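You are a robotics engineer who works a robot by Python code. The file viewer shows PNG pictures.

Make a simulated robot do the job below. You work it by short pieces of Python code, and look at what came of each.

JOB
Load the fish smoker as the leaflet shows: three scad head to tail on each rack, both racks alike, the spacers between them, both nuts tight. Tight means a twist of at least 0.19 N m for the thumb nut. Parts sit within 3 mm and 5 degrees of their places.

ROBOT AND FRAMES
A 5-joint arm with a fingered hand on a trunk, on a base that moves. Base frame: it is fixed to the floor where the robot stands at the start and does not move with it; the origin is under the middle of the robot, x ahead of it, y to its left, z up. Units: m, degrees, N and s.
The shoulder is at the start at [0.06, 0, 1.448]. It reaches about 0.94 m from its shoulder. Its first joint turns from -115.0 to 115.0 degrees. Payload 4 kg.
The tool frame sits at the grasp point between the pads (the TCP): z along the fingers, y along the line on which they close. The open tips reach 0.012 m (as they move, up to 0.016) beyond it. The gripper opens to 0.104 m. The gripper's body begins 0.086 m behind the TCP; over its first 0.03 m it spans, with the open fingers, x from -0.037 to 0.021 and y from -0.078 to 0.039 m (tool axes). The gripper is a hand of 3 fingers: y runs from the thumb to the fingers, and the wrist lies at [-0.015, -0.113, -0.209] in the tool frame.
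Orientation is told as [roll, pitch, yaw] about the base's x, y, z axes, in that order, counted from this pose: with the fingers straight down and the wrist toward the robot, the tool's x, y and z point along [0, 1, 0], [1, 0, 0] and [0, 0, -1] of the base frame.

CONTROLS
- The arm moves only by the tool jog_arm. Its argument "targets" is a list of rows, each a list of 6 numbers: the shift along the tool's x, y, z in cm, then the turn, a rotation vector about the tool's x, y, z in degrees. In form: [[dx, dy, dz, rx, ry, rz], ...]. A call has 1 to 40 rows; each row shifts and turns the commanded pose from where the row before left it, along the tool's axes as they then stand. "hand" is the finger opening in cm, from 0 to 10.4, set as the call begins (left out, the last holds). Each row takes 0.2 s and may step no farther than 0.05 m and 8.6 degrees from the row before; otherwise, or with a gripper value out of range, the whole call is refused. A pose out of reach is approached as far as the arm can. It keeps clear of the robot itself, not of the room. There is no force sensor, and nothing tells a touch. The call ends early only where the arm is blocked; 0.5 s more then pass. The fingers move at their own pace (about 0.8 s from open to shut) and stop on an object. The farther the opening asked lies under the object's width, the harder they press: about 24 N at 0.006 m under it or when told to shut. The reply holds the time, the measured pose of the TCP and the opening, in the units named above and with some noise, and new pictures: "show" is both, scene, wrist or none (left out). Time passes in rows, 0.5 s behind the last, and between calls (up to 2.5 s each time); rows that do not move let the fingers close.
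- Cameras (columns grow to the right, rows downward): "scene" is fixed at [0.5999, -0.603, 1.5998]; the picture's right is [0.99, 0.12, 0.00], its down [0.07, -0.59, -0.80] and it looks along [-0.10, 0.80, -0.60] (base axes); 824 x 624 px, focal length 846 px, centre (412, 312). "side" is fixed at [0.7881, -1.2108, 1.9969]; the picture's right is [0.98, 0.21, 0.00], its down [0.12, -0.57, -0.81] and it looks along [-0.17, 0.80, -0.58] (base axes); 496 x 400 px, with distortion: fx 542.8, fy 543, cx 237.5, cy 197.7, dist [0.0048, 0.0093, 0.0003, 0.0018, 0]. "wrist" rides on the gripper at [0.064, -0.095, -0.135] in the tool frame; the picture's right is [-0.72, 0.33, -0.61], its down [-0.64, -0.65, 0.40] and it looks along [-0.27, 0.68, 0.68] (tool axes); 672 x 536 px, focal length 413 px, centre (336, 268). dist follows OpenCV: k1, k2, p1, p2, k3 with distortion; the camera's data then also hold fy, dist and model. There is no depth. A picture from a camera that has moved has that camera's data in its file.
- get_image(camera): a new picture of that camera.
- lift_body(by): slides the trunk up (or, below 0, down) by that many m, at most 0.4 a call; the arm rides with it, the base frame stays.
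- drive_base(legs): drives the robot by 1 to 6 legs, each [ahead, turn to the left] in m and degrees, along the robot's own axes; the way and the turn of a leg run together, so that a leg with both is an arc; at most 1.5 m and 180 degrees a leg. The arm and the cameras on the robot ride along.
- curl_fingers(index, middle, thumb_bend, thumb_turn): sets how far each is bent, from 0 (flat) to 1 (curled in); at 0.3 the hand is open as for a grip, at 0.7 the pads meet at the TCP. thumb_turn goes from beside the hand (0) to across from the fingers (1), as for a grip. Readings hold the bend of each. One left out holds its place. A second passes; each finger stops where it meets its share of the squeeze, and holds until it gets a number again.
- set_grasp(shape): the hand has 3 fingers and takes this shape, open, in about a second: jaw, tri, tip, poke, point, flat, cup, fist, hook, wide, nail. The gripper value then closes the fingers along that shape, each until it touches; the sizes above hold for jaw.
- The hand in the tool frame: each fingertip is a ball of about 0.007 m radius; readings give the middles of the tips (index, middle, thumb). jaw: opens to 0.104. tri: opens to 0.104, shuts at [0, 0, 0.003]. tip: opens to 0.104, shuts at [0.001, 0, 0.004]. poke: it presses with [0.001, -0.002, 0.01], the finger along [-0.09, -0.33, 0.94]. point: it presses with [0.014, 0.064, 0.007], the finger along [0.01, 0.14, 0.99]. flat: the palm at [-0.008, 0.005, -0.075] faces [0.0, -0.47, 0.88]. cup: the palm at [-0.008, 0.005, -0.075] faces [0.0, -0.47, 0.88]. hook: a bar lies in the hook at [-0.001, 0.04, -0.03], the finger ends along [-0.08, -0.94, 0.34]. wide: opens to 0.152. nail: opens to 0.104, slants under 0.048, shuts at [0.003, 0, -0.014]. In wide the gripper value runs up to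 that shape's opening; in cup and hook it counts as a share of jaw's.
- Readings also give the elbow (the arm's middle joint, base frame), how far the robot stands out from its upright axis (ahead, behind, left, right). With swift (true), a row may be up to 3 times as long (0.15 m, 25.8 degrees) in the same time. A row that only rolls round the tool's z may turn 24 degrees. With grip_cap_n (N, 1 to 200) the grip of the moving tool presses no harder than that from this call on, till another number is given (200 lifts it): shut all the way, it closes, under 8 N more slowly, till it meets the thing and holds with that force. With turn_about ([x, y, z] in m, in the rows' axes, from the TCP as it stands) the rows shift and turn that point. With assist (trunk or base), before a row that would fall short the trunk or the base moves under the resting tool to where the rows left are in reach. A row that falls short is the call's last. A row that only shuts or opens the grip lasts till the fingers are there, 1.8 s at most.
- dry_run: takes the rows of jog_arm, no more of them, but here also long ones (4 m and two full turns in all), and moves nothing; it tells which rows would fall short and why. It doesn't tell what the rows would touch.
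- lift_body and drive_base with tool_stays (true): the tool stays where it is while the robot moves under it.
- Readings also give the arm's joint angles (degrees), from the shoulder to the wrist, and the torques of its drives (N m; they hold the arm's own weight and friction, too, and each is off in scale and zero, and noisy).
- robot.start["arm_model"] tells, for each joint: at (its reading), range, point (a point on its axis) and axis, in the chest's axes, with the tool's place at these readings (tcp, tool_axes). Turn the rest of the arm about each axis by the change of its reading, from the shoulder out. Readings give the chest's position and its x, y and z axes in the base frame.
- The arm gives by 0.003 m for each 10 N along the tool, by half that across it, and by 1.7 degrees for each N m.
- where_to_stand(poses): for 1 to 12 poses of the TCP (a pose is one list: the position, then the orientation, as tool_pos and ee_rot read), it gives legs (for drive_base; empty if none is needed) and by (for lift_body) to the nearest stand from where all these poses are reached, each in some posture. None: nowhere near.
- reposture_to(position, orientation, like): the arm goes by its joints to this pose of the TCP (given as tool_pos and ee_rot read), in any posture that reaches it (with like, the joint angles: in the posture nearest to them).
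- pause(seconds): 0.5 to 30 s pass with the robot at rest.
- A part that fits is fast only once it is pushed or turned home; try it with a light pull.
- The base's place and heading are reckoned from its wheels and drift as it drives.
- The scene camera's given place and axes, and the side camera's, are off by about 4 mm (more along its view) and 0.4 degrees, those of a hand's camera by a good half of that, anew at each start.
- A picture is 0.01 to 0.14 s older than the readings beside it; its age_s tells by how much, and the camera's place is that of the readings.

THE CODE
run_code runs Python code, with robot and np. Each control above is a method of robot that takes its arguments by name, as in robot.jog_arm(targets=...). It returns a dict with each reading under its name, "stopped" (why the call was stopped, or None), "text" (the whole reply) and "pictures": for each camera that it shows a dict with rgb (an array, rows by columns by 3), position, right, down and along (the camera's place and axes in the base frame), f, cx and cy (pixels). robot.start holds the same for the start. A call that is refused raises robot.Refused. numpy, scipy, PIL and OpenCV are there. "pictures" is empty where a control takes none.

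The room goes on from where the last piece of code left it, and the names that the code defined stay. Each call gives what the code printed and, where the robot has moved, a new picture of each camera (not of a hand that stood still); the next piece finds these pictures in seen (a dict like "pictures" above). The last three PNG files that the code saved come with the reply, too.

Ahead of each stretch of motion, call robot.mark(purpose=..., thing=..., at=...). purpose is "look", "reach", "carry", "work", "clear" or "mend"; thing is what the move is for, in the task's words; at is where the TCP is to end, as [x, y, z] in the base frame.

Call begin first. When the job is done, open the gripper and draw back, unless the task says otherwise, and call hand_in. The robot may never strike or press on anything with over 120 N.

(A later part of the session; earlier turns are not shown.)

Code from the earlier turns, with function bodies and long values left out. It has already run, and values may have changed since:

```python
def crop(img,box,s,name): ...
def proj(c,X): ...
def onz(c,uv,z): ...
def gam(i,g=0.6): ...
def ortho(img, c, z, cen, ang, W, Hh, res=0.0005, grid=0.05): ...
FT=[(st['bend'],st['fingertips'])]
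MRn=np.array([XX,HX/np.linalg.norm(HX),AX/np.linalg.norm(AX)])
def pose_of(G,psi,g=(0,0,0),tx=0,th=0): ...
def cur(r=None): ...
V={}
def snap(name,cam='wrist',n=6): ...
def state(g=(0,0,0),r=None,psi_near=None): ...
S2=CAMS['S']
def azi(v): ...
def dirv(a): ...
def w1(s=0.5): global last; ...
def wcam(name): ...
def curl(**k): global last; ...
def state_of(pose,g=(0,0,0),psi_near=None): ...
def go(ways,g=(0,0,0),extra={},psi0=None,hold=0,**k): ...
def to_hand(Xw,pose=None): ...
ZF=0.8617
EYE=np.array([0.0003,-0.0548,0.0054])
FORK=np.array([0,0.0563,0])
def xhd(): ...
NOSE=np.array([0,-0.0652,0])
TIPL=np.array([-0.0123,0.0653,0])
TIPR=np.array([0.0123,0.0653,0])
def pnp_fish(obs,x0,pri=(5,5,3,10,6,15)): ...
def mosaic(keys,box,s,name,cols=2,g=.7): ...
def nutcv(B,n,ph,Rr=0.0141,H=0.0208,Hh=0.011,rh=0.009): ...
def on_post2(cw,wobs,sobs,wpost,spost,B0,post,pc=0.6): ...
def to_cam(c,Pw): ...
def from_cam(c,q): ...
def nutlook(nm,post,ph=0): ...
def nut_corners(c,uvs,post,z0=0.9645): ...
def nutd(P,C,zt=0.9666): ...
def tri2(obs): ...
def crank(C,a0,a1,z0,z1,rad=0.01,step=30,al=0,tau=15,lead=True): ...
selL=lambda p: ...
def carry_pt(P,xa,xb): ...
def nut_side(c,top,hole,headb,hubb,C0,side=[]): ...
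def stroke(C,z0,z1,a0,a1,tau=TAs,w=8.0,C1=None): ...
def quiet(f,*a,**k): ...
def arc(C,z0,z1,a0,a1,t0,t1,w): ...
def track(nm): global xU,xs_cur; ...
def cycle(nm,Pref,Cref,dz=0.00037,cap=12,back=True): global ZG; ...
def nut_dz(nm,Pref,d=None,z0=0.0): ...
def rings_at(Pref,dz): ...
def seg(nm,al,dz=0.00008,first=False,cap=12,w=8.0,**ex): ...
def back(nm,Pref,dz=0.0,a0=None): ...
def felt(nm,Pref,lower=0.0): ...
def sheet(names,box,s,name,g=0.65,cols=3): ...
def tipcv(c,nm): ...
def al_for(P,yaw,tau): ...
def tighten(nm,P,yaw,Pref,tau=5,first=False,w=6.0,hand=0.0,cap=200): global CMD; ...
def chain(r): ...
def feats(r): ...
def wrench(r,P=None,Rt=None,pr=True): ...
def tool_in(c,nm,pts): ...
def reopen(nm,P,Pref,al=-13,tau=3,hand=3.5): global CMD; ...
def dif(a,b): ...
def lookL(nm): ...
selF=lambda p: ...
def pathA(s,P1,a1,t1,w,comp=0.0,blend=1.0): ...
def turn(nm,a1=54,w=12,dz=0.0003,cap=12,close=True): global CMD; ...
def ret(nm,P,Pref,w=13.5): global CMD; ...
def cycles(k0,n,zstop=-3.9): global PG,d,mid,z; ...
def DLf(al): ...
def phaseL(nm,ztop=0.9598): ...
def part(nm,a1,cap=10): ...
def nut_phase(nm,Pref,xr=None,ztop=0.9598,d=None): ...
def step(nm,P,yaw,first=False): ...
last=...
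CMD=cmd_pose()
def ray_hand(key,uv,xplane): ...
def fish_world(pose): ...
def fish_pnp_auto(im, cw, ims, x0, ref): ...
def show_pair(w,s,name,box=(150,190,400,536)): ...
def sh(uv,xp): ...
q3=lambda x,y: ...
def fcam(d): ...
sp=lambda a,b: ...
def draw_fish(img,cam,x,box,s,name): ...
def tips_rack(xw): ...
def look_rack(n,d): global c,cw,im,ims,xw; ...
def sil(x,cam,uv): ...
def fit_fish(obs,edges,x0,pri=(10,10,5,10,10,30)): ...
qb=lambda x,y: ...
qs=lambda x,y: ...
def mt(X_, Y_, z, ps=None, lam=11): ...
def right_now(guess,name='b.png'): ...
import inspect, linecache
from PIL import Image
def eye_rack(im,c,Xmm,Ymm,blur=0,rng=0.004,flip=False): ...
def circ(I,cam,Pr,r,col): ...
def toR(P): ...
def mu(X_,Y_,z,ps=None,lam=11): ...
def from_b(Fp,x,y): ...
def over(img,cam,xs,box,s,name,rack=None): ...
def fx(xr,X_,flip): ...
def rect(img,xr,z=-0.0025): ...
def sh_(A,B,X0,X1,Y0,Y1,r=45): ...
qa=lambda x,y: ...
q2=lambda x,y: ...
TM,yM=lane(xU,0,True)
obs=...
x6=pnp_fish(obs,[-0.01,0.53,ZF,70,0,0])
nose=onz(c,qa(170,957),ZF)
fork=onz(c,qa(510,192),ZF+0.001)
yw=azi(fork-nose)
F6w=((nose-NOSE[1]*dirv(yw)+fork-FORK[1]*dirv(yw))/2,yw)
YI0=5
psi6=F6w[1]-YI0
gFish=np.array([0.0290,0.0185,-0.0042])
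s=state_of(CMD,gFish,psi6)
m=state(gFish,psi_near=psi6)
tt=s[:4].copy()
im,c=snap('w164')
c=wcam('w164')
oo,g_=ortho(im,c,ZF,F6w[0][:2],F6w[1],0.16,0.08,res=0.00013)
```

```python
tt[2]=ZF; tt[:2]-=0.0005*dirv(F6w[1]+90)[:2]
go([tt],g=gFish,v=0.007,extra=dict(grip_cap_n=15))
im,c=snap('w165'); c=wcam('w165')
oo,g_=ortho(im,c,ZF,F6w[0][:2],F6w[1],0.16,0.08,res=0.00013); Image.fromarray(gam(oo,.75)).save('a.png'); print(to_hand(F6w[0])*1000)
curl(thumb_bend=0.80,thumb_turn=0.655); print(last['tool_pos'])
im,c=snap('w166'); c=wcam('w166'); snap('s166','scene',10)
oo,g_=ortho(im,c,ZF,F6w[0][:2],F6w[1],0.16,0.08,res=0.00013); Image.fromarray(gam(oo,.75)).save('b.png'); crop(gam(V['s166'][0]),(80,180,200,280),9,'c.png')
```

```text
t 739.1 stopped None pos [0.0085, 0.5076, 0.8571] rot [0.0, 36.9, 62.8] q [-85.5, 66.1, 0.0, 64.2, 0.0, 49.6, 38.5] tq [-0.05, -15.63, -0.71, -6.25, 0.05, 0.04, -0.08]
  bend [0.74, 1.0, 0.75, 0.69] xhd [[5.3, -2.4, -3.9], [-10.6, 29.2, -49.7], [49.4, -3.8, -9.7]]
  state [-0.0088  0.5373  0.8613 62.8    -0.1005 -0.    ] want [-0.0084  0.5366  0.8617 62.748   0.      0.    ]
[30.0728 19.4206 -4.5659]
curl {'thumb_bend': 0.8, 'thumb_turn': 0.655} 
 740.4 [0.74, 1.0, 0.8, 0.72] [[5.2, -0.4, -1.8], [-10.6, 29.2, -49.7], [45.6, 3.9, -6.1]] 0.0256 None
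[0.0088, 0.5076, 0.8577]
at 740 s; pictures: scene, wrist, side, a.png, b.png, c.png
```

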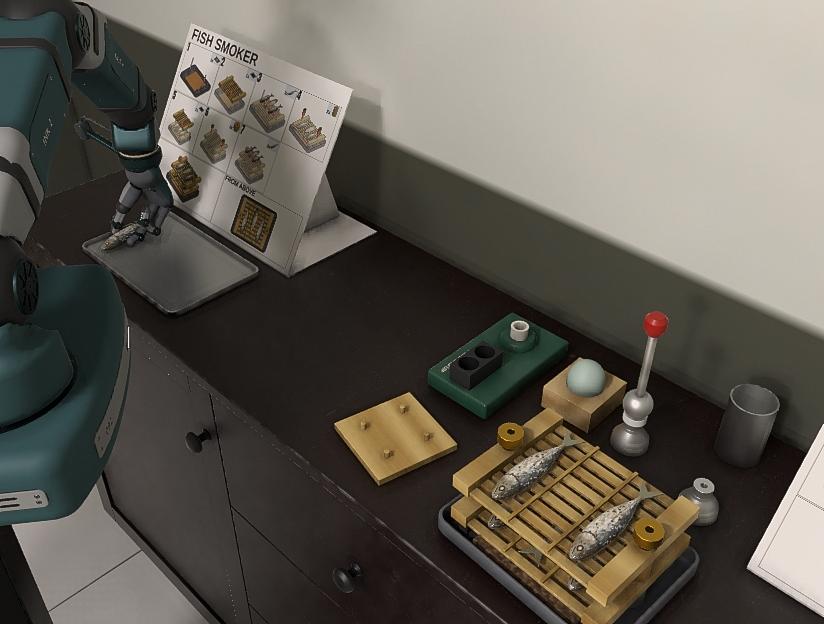

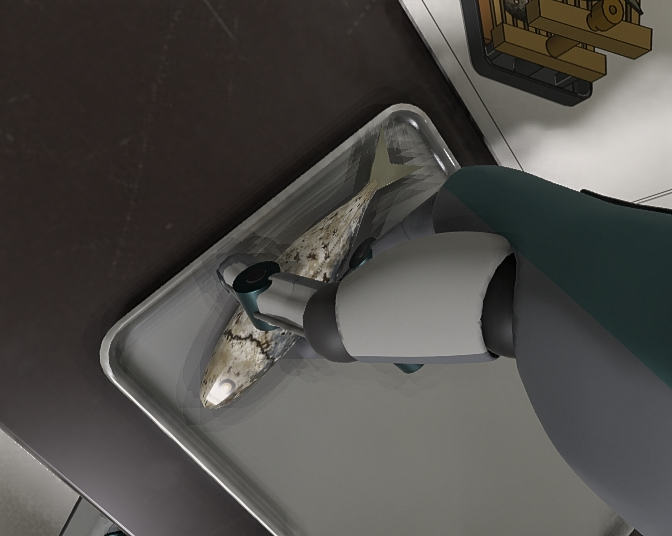

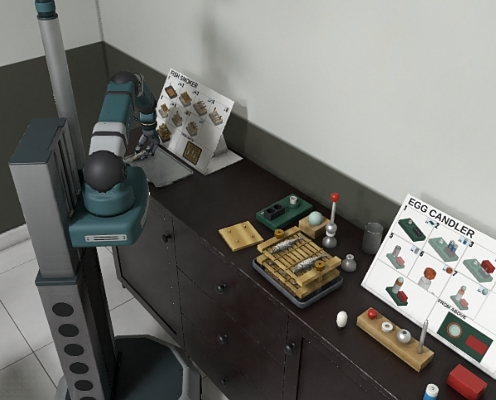

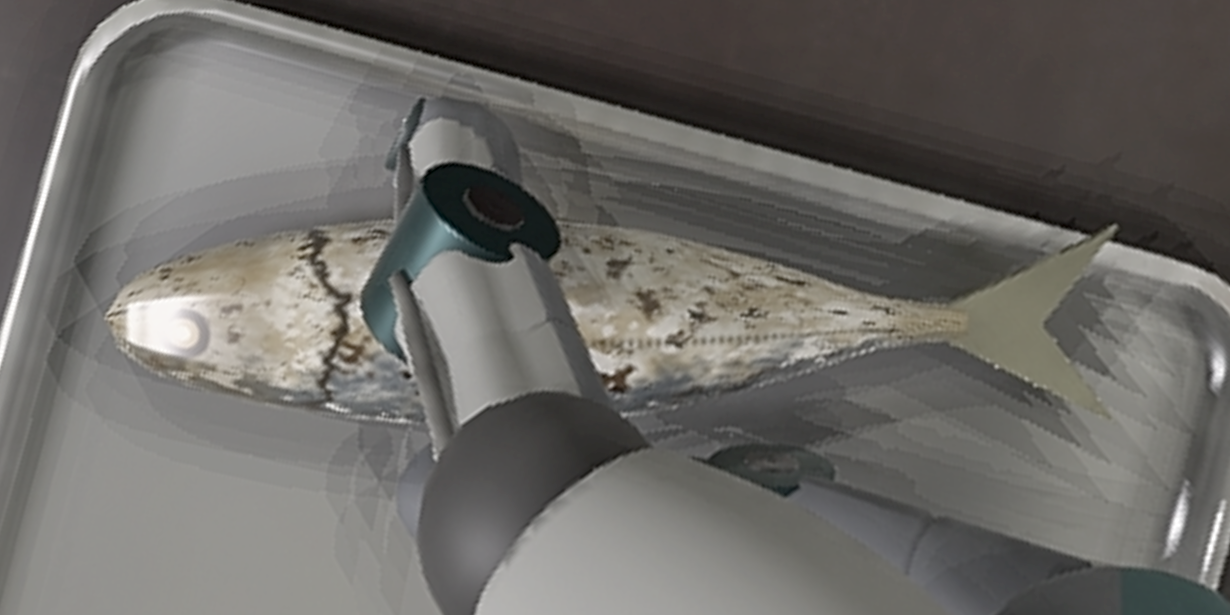

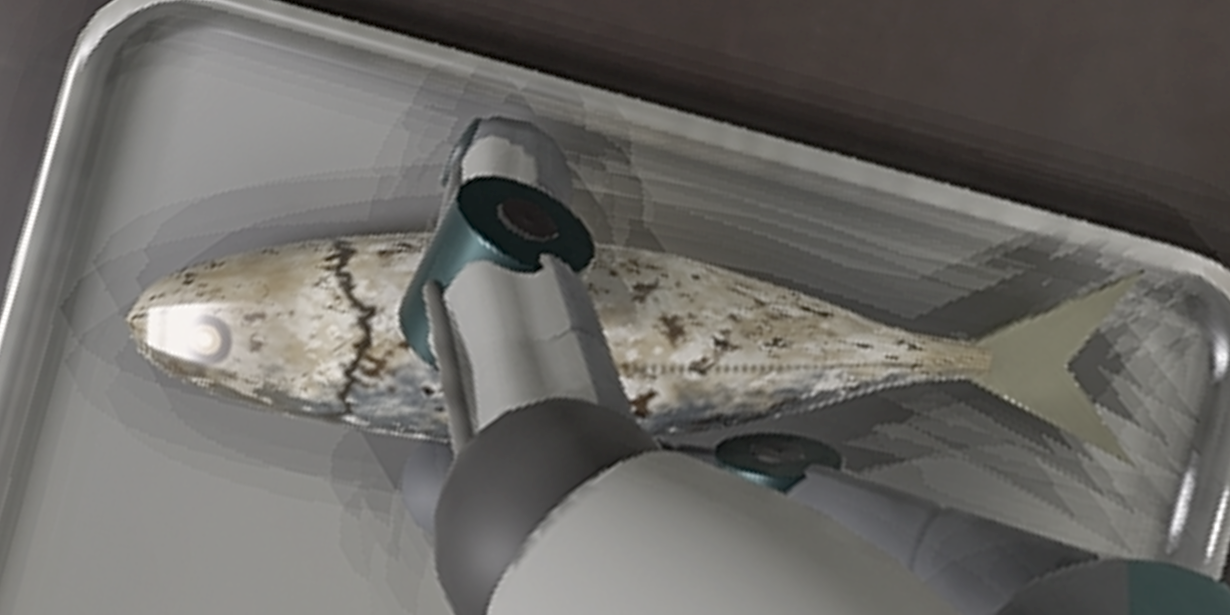

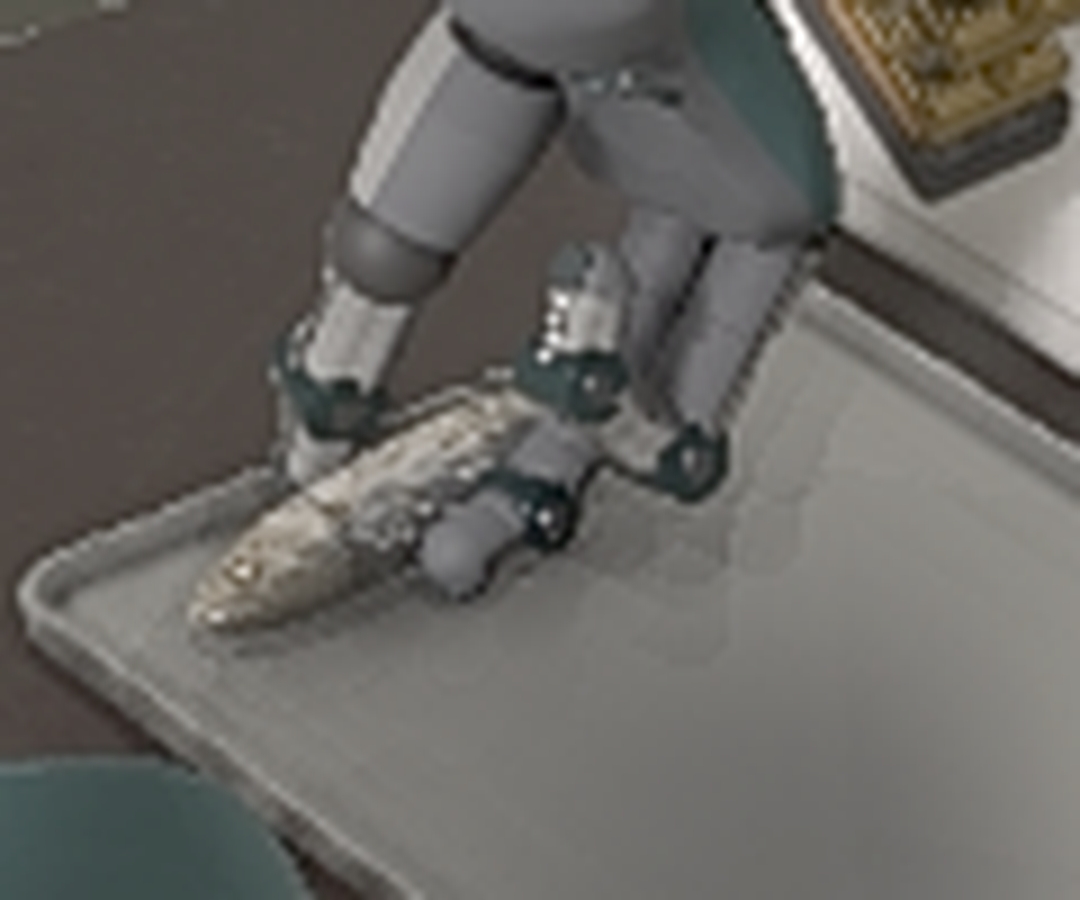

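```python
w1(0.6); print(last['tool_pos'],last['joint torques'])
im,c=snap('w167'); c=wcam('w167')
oo,g_=ortho(im,c,ZF,F6w[0][:2],F6w[1],0.16,0.08,res=0.00013); Image.fromarray(gam(oo,.75)).save('b.png')
```

```text
741.0 [0.74, 1.0, 0.78, 0.71] [[5.8, -0.2, -2.6], [-10.6, 29.2, -49.7], [45.9, 1.8, -7.9]] 0.026
[0.0088, 0.5074, 0.8577] [0.24, -14.69, -0.58, -6.31, 0.05, -0.26, 0.02]
at 741 s; pictures: scene, wrist, side, b.png
```

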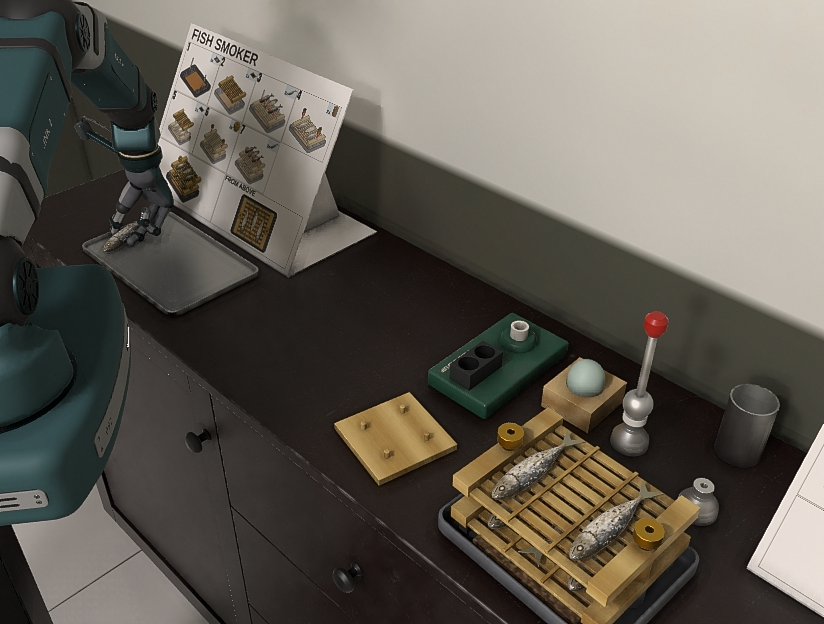

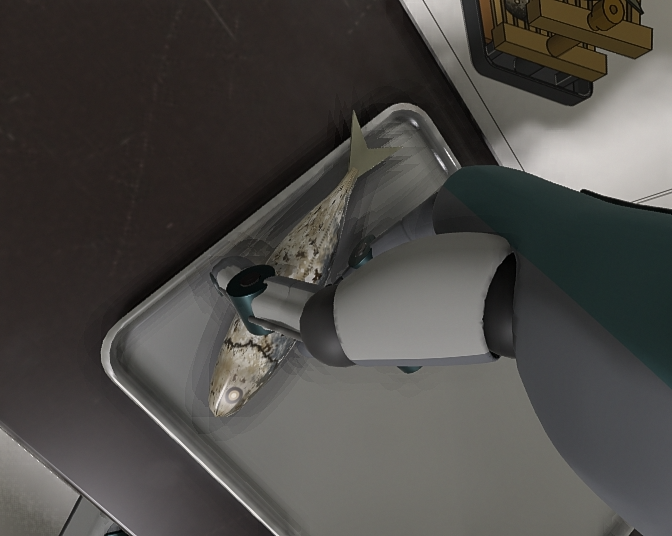

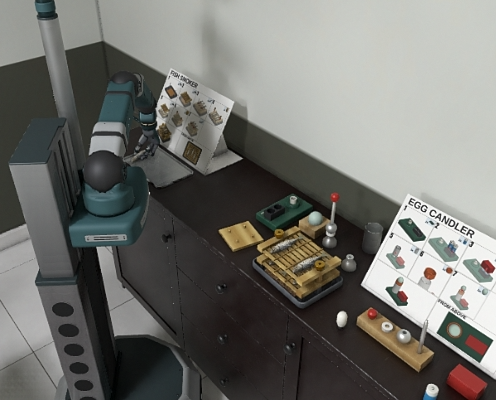

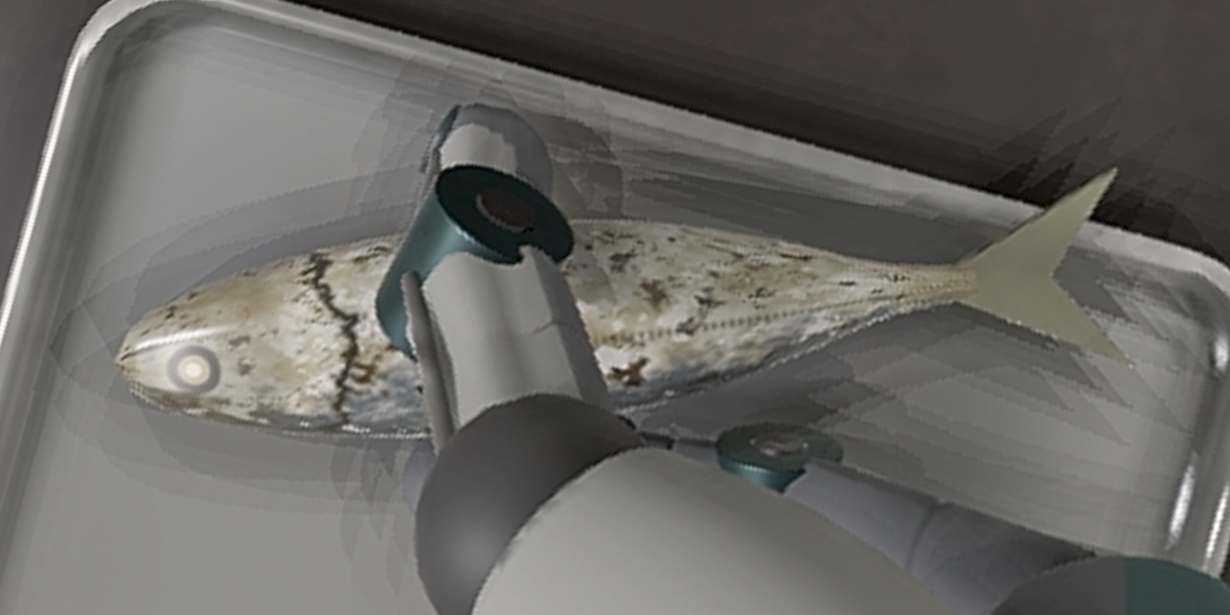

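```python
nose=from_b(F6w,116,360); fork=from_b(F6w,1051,278); yw=azi(fork-nose); Fq=((nose-NOSE[1]*dirv(yw)+fork-FORK[1]*dirv(yw))/2,yw)
g0=to_hand(Fq[0]); y0=yw-state(psi_near=60)[3]; print(g0*1000,y0)
robot.mark(purpose='carry',thing='scad 6 to the middle lane of the upper rack',at=[float(v) for v in pose_of(TM,yM-360-y0,g0)[0]])
s=state_of(CMD,g0,60)
go([[s[0],s[1],s[2]+0.014,s[3]]],g=g0,v=0.004)
im,c=snap('w168'); c=wcam('w168'); snap('s168','scene',10)
crop(gam(im,.8),(170,80,420,460),3,'b.png'); crop(gam(V['s168'][0]),(80,180,200,280),9,'a.png')
```

```text
[29.36   19.8972 -3.9651] 10.214081824184419
t 742.4 stopped None pos [0.0084, 0.508, 0.8708] rot [0.1, 36.9, 62.7] q [-85.5, 64.6, 0.0, 64.8, 0.0, 50.6, 38.5] tq [0.11, -16.78, -0.58, -8.21, 0.06, -0.05, -0.08]
  bend [0.75, 1.0, 0.78, 0.72] xhd [[4.7, -2.2, -7.2], [-10.6, 29.2, -49.7], [44.2, 2.2, -7.5]]
  state [-0.0085  0.5392  0.8748 62.6399 -0.1005  0.08  ] want [-0.0081  0.538   0.8755 62.748   0.      0.    ]
at 742 s; pictures: scene, wrist, side, b.png, a.png
```

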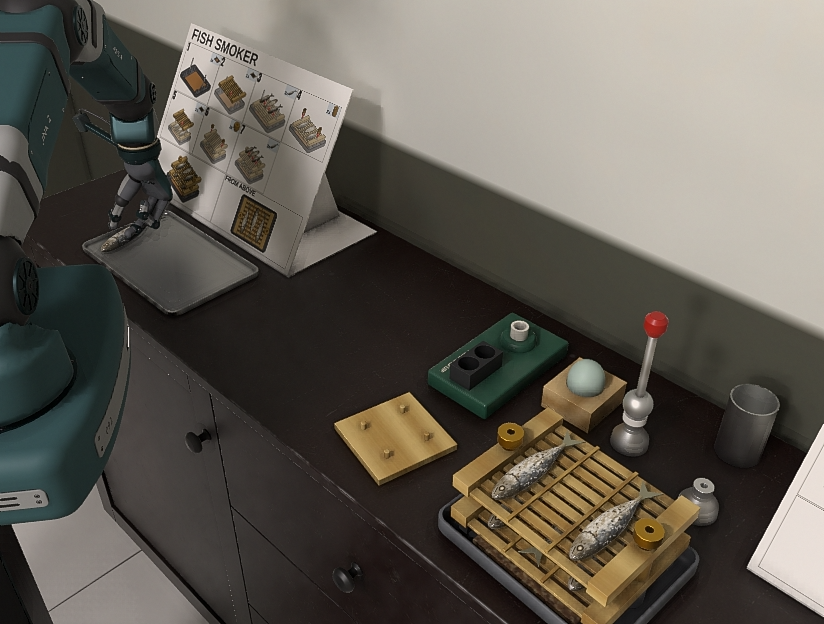

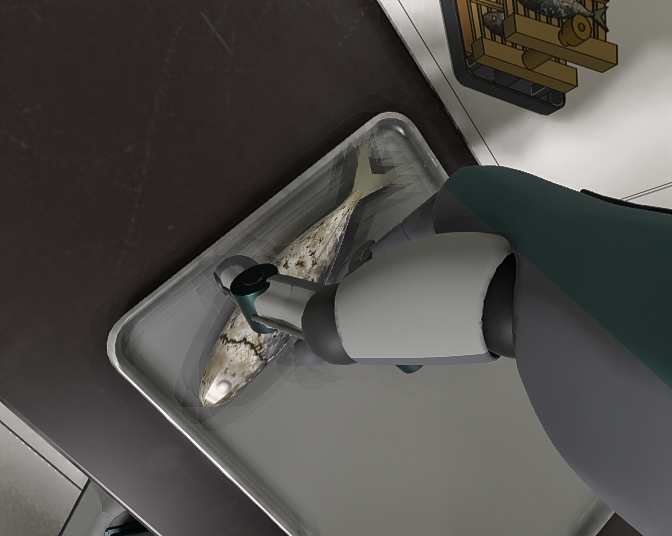

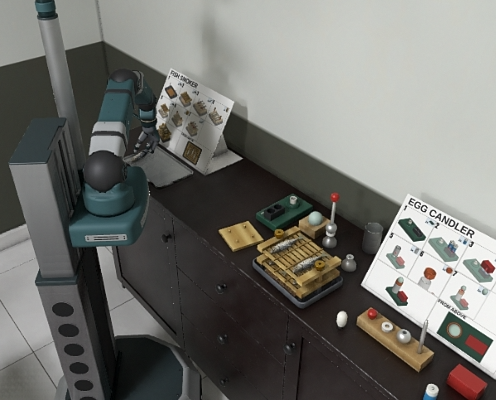

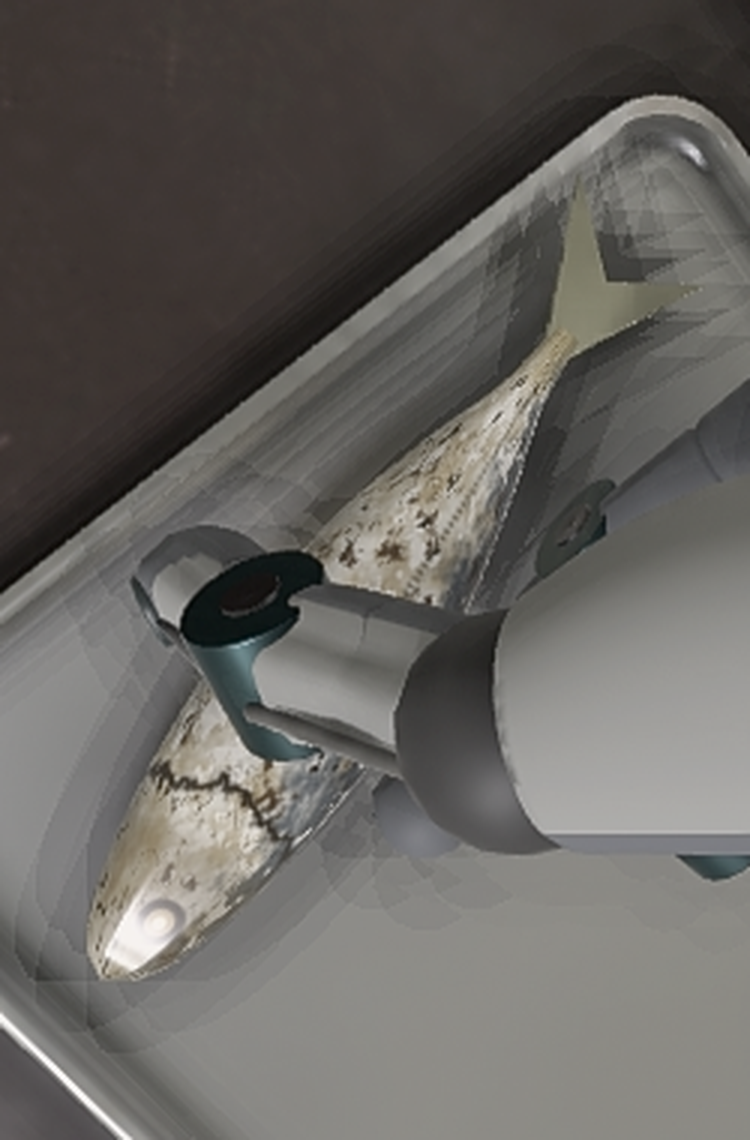

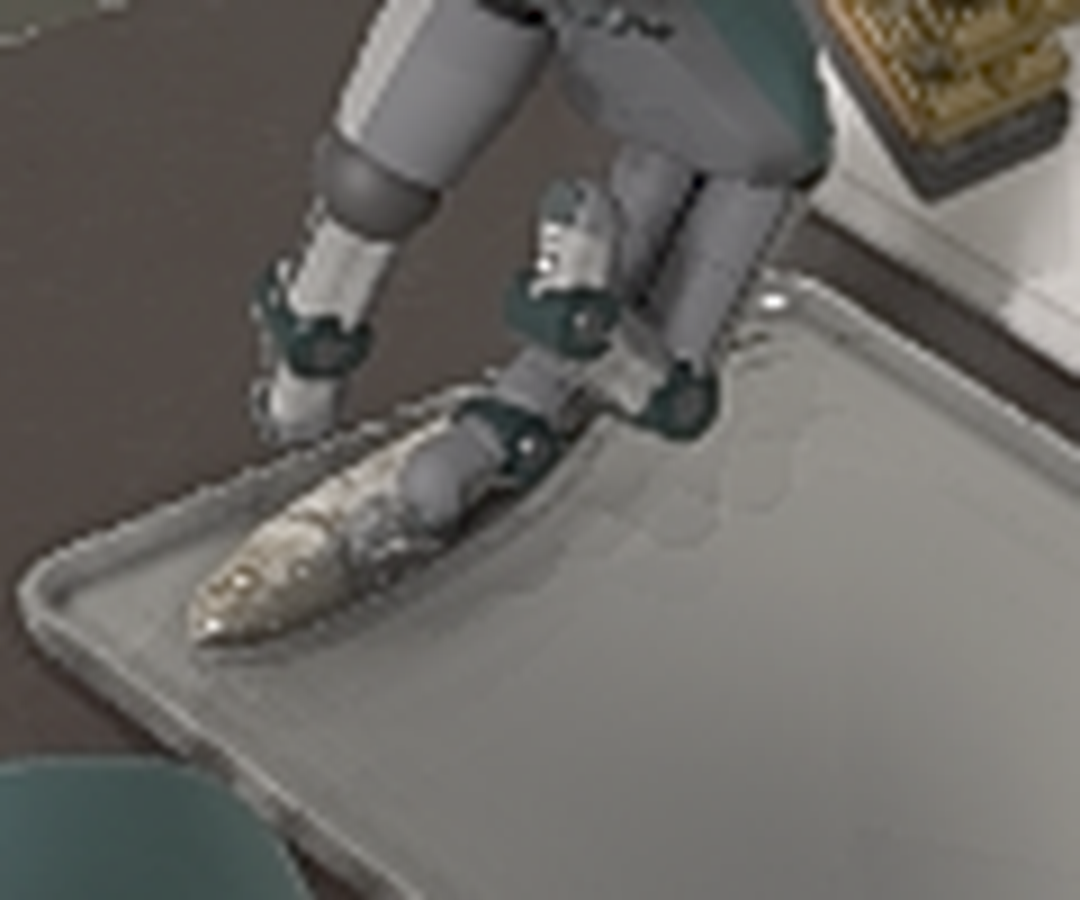

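```python
qa=lambda x,y:np.array([170+x/3,80+y/3])
ims,_=snap('s168b','scene',30); imd,cd=snap('d168b','side',30); im,_=snap('w168b','wrist',12); c=wcam('w168b')
crop(gam(ims,.6),(100,200,170,250),18,'a.png'); crop(gam(im,.6),(205,240,345,380),9,'b.png')
for nm,uw,us in (('thumb',qa(192,580),q2(300,410)),('index',qa(420,812),q2(433,485)),('idip pin',qa(572,525),None)):
    if us is None: continue
    P=tri2([(c,uw),(S2,us)]); print(nm,P.round(4),(to_hand(P)*1000).round(1),(np.array(proj(S2,P))-us).round(2))
print(xhd()*1000,cur()[0])
nose=onz(c,qa(110,978),ZF); fork=onz(c,qa(607,281),ZF); print(np.linalg.norm(fork-nose)); e=tri2([(c,qa(161,918)),(S2,q2(246,581))]); print('eye',e)
```

```text
thumb [-0.0317  0.531   0.8757] [46.2  1.9 -4.9] [-0.14  0.03]
index [0.0035 0.5073 0.8769] [ 4.1 -2.9 -6.1] [-0.11  0.04]
[[  4.7     -2.2236  -7.1851]
 [-10.6     29.2135 -49.7335]
 [ 44.2      2.237   -7.4549]] [0.0084 0.508  0.8708]
0.12017406975503586
eye [-0.0249  0.4859  0.8675]
at 742 s; pictures: a.png, b.png
```

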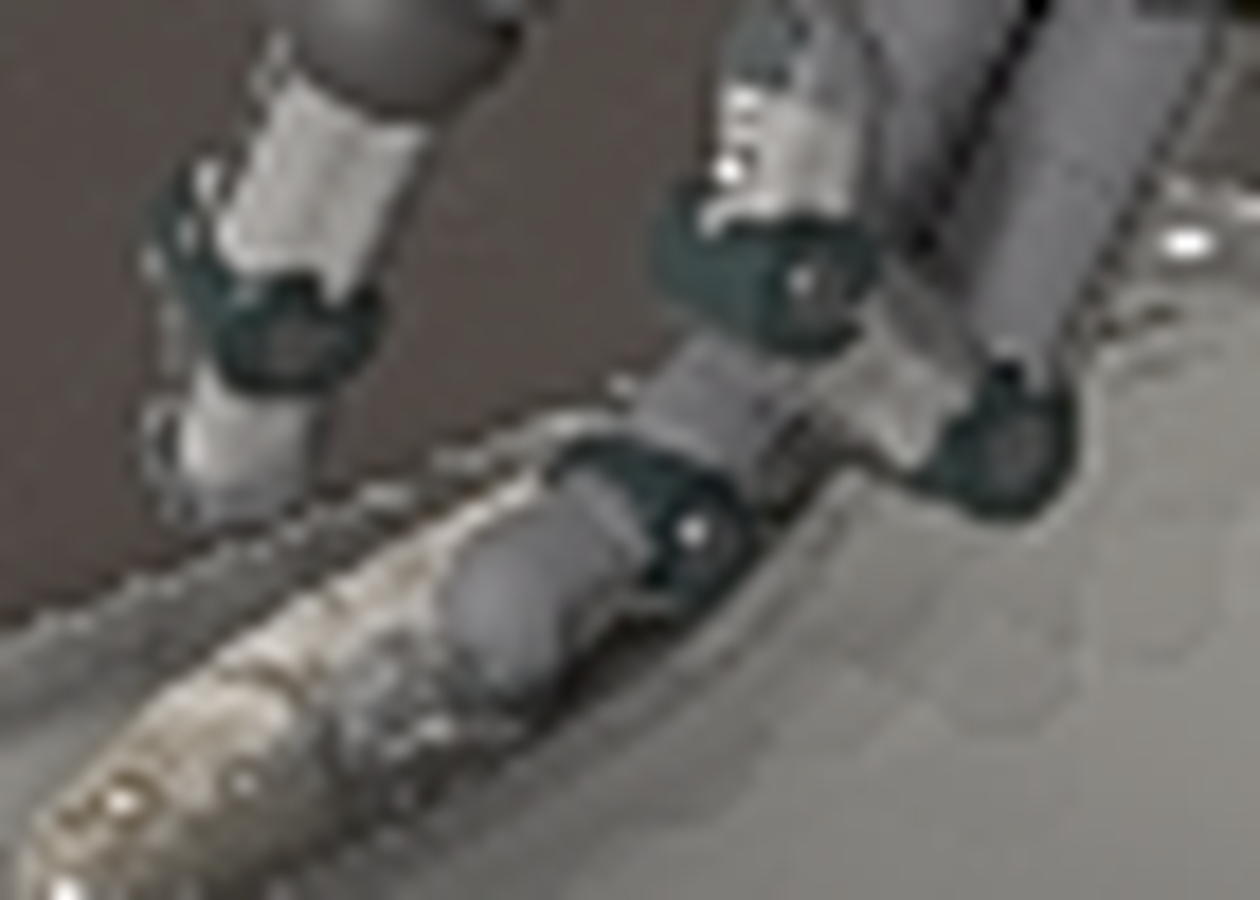

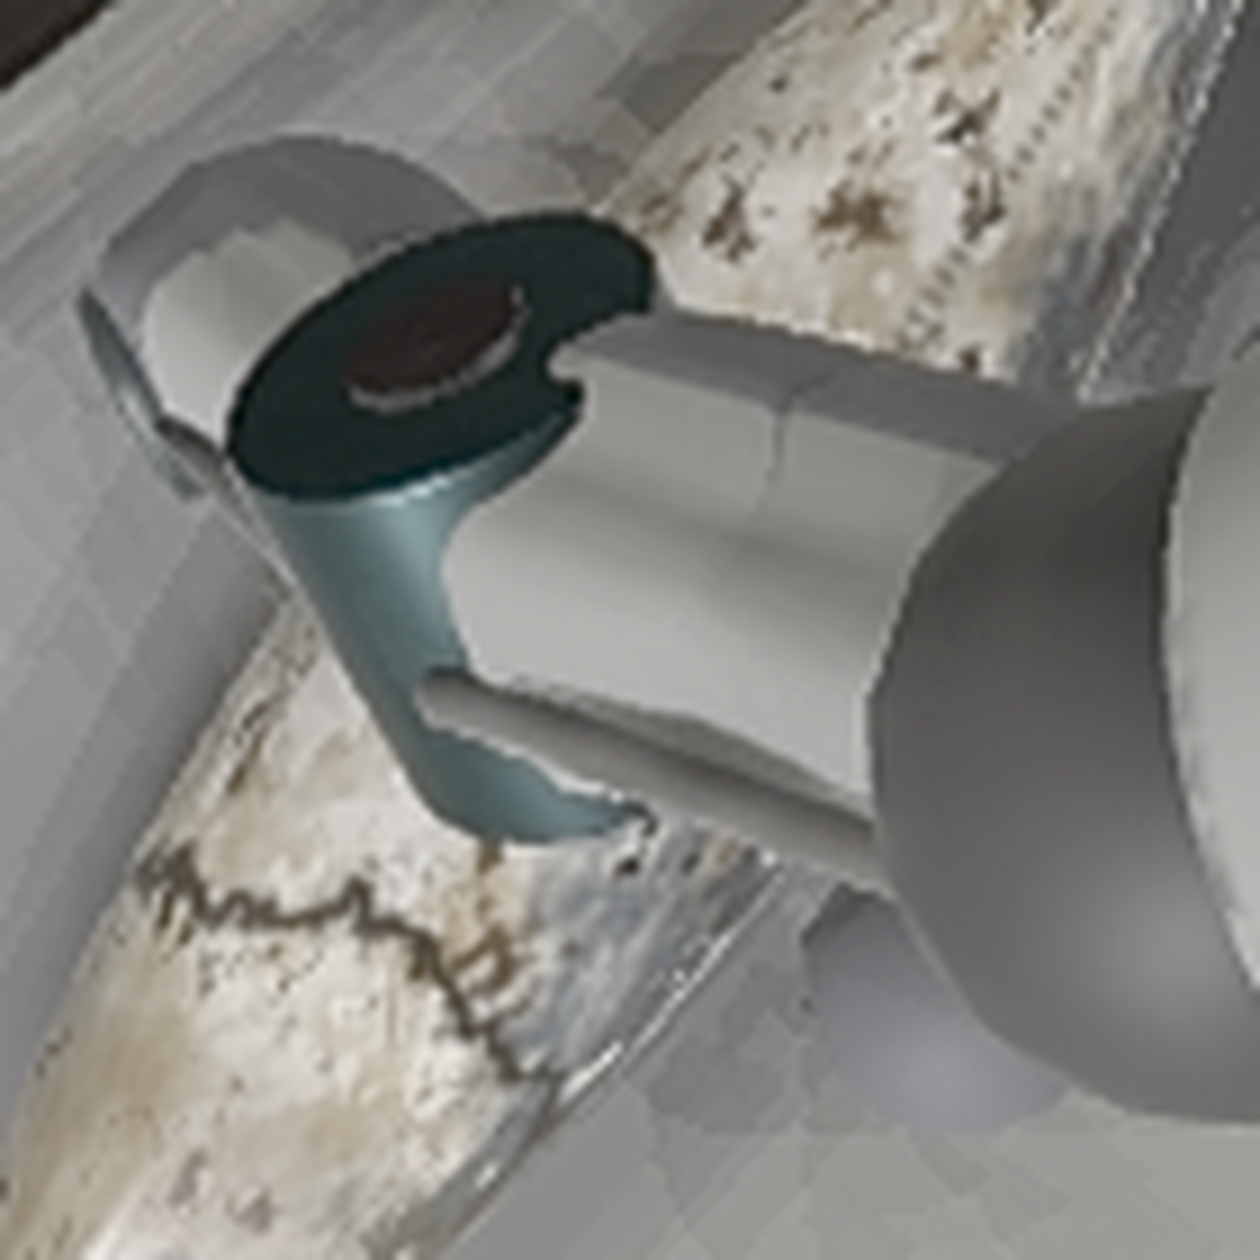

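```python
yw=azi(fork-nose); F6w=((nose-NOSE[1]*dirv(yw)+fork-FORK[1]*dirv(yw))/2,yw); print(to_hand(F6w[0])*1000,yw-state(psi_near=60)[3])
gFish=np.array([0.0262,0.0172,-0.0018]); psi6=yw-5
robot.mark(purpose='mend',thing='scad 6 (did not come up)',at=[float(v) for v in pose_of(F6w[0],psi6,gFish)[0]])
curl(index=0.728)
s=state_of(CMD,gFish,psi6); m=state(gFish,psi_near=psi6); tt=s[:4].copy(); tt[:2]+=F6w[0][:2]-m[:2]; tt[2]=ZF+0.0005; tt[3]=psi6+s[3]-m[3]
a=tt.copy(); a[2]+=0.008
go([a,tt],g=gFish,v=0.004,extra=dict(grip_cap_n=10))
im,c=snap('w169'); c=wcam('w169'); snap('s169','scene',10)
oo,g_=ortho(im,c,ZF,F6w[0][:2],F6w[1],0.16,0.08,res=0.00013); Image.fromarray(gam(oo,.75)).save('a.png'); print(to_hand(F6w[0])*1000); crop(gam(V['s169'][0]),(80,180,200,280),9,'c.png')
```

```text
[23.4021 17.3809  9.1632] 4.511816610094023
curl {'index': 0.728} 
 743.3 [0.72, 1.0, 0.85, 0.74] [[6.5, 1.2, 1.7], [-10.6, 29.2, -49.7], [42.1, 8.8, -3.1]] 0.023 None
t 744.6 stopped None pos [0.0114, 0.5069, 0.8611] rot [0.1, 36.8, 62.3] q [-85.2, 65.2, 0.0, 65.2, 0.0, 49.4, 38.8] tq [0.43, -15.24, -0.71, -6.43, 0.01, 0.19, -0.08]
  bend [0.73, 1.0, 0.76, 0.72] xhd [[5.2, -0.5, 0.2], [-10.6, 29.2, -49.7], [44.9, 0.5, -7.4]]
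  state [-0.0038  0.5343  0.863  62.24   -0.2005  0.0801] want [-0.0038  0.5329  0.8622 62.2598  0.      0.    ]
[26.7035 16.8111 -0.5039]
at 745 s; pictures: scene, wrist, side, a.png, c.png
```

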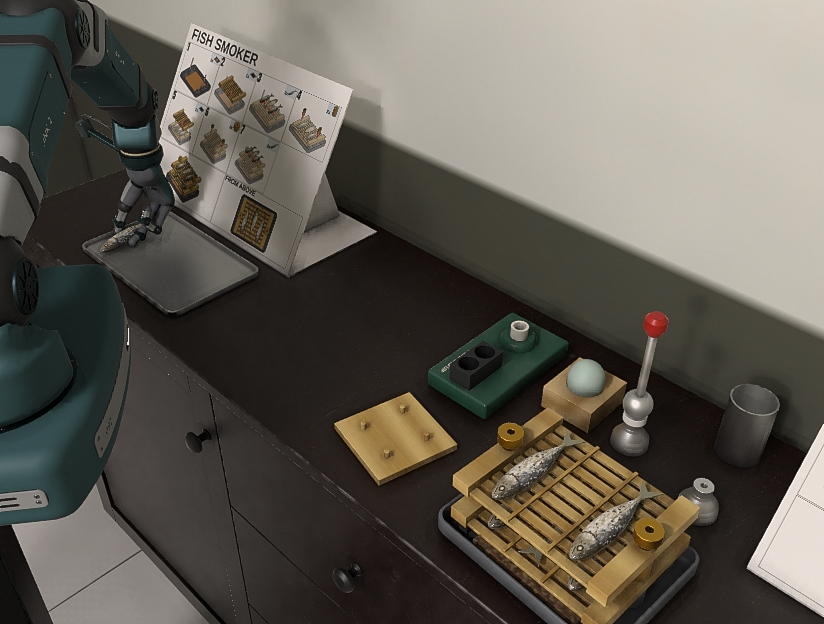

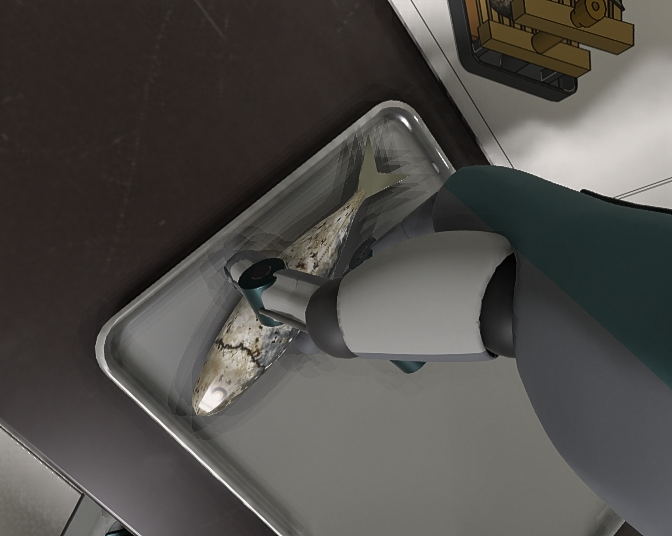

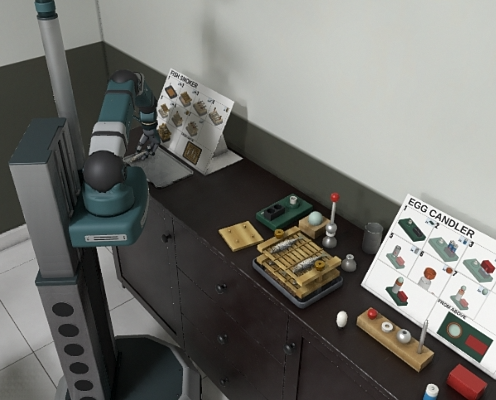

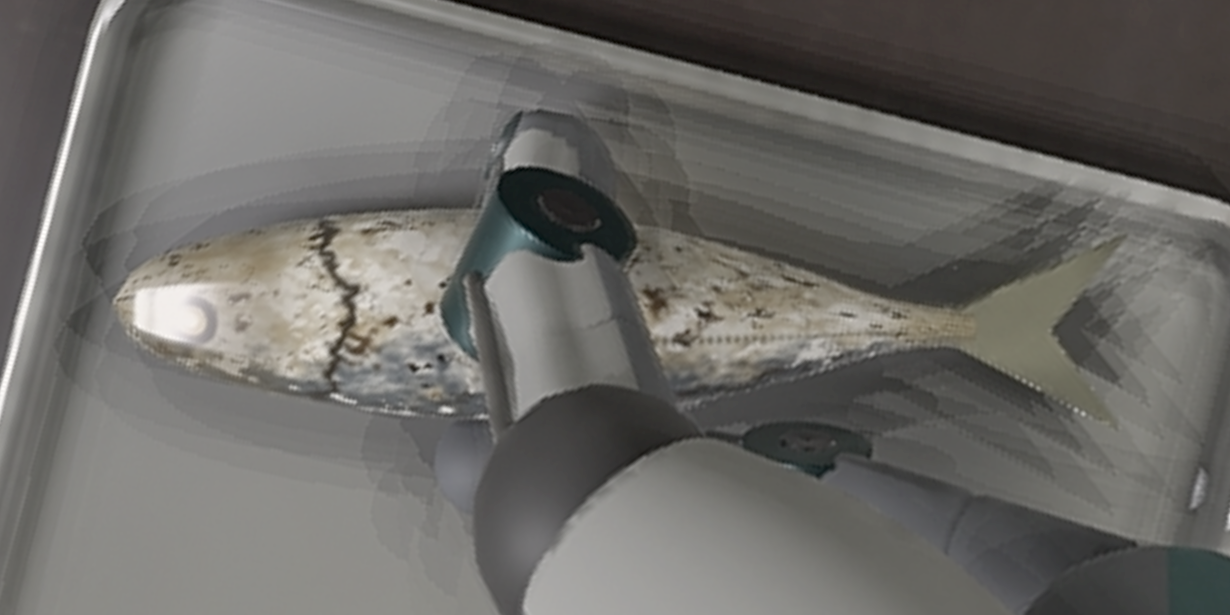

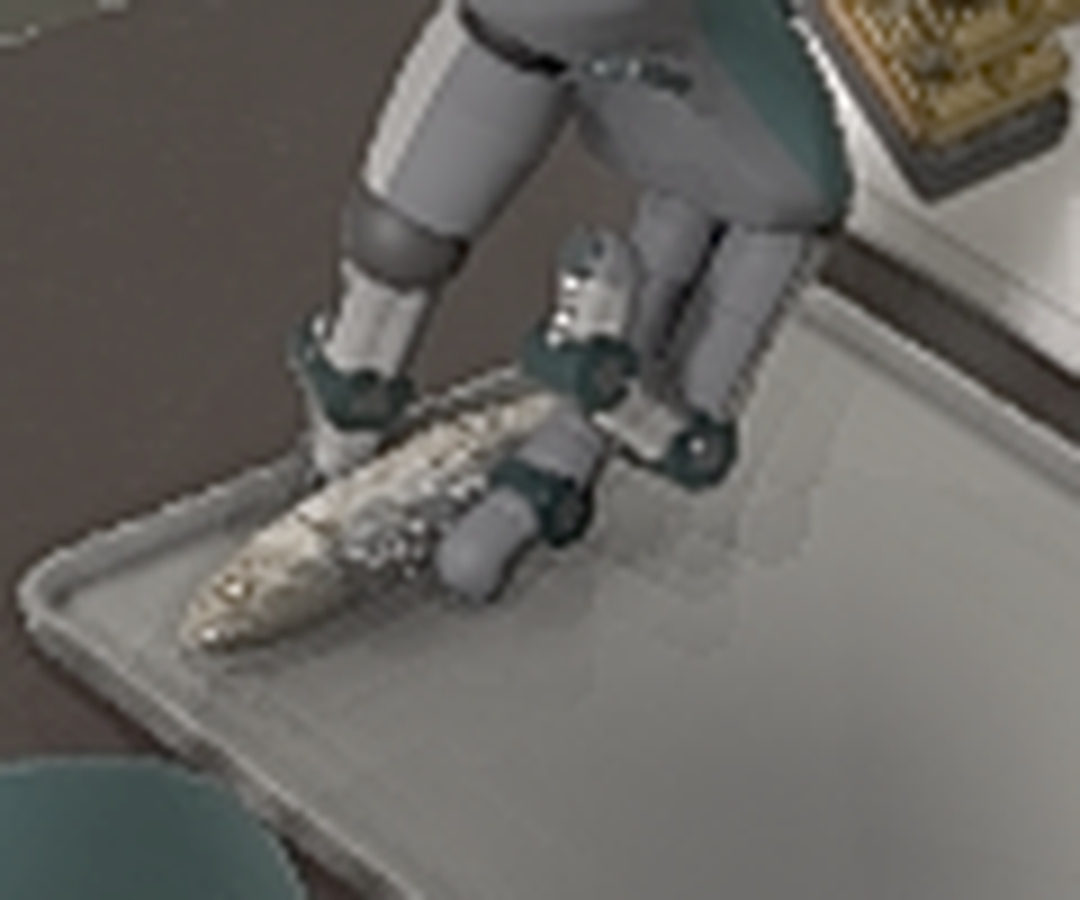

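```python
curl(thumb_bend=0.785,thumb_turn=0.715); print(last['tool_pos'])
im,c=snap('w170'); c=wcam('w170'); snap('s170','scene',10)
oo,g_=ortho(im,c,ZF,F6w[0][:2],F6w[1],0.16,0.08,res=0.00013); Image.fromarray(gam(oo,.75)).save('a.png'); crop(gam(V['s170'][0]),(80,180,200,280),9,'c.png')
mosaic(['w168','w169','w170','w36','w37','w42','w43','w49','w50','w118','w119','w162'],(190,220,370,400),2.0,'b.png')
```

```text
curl {'thumb_bend': 0.785, 'thumb_turn': 0.715} 
 746.2 [0.73, 1.0, 0.7, 0.69] [[5.2, 0.1, 2.0], [-10.6, 29.2, -49.7], [43.9, -2.6, -6.3]] 0.0247 None
[0.0107, 0.5076, 0.8607]
at 746 s; pictures: scene, wrist, side, a.png, c.png
```

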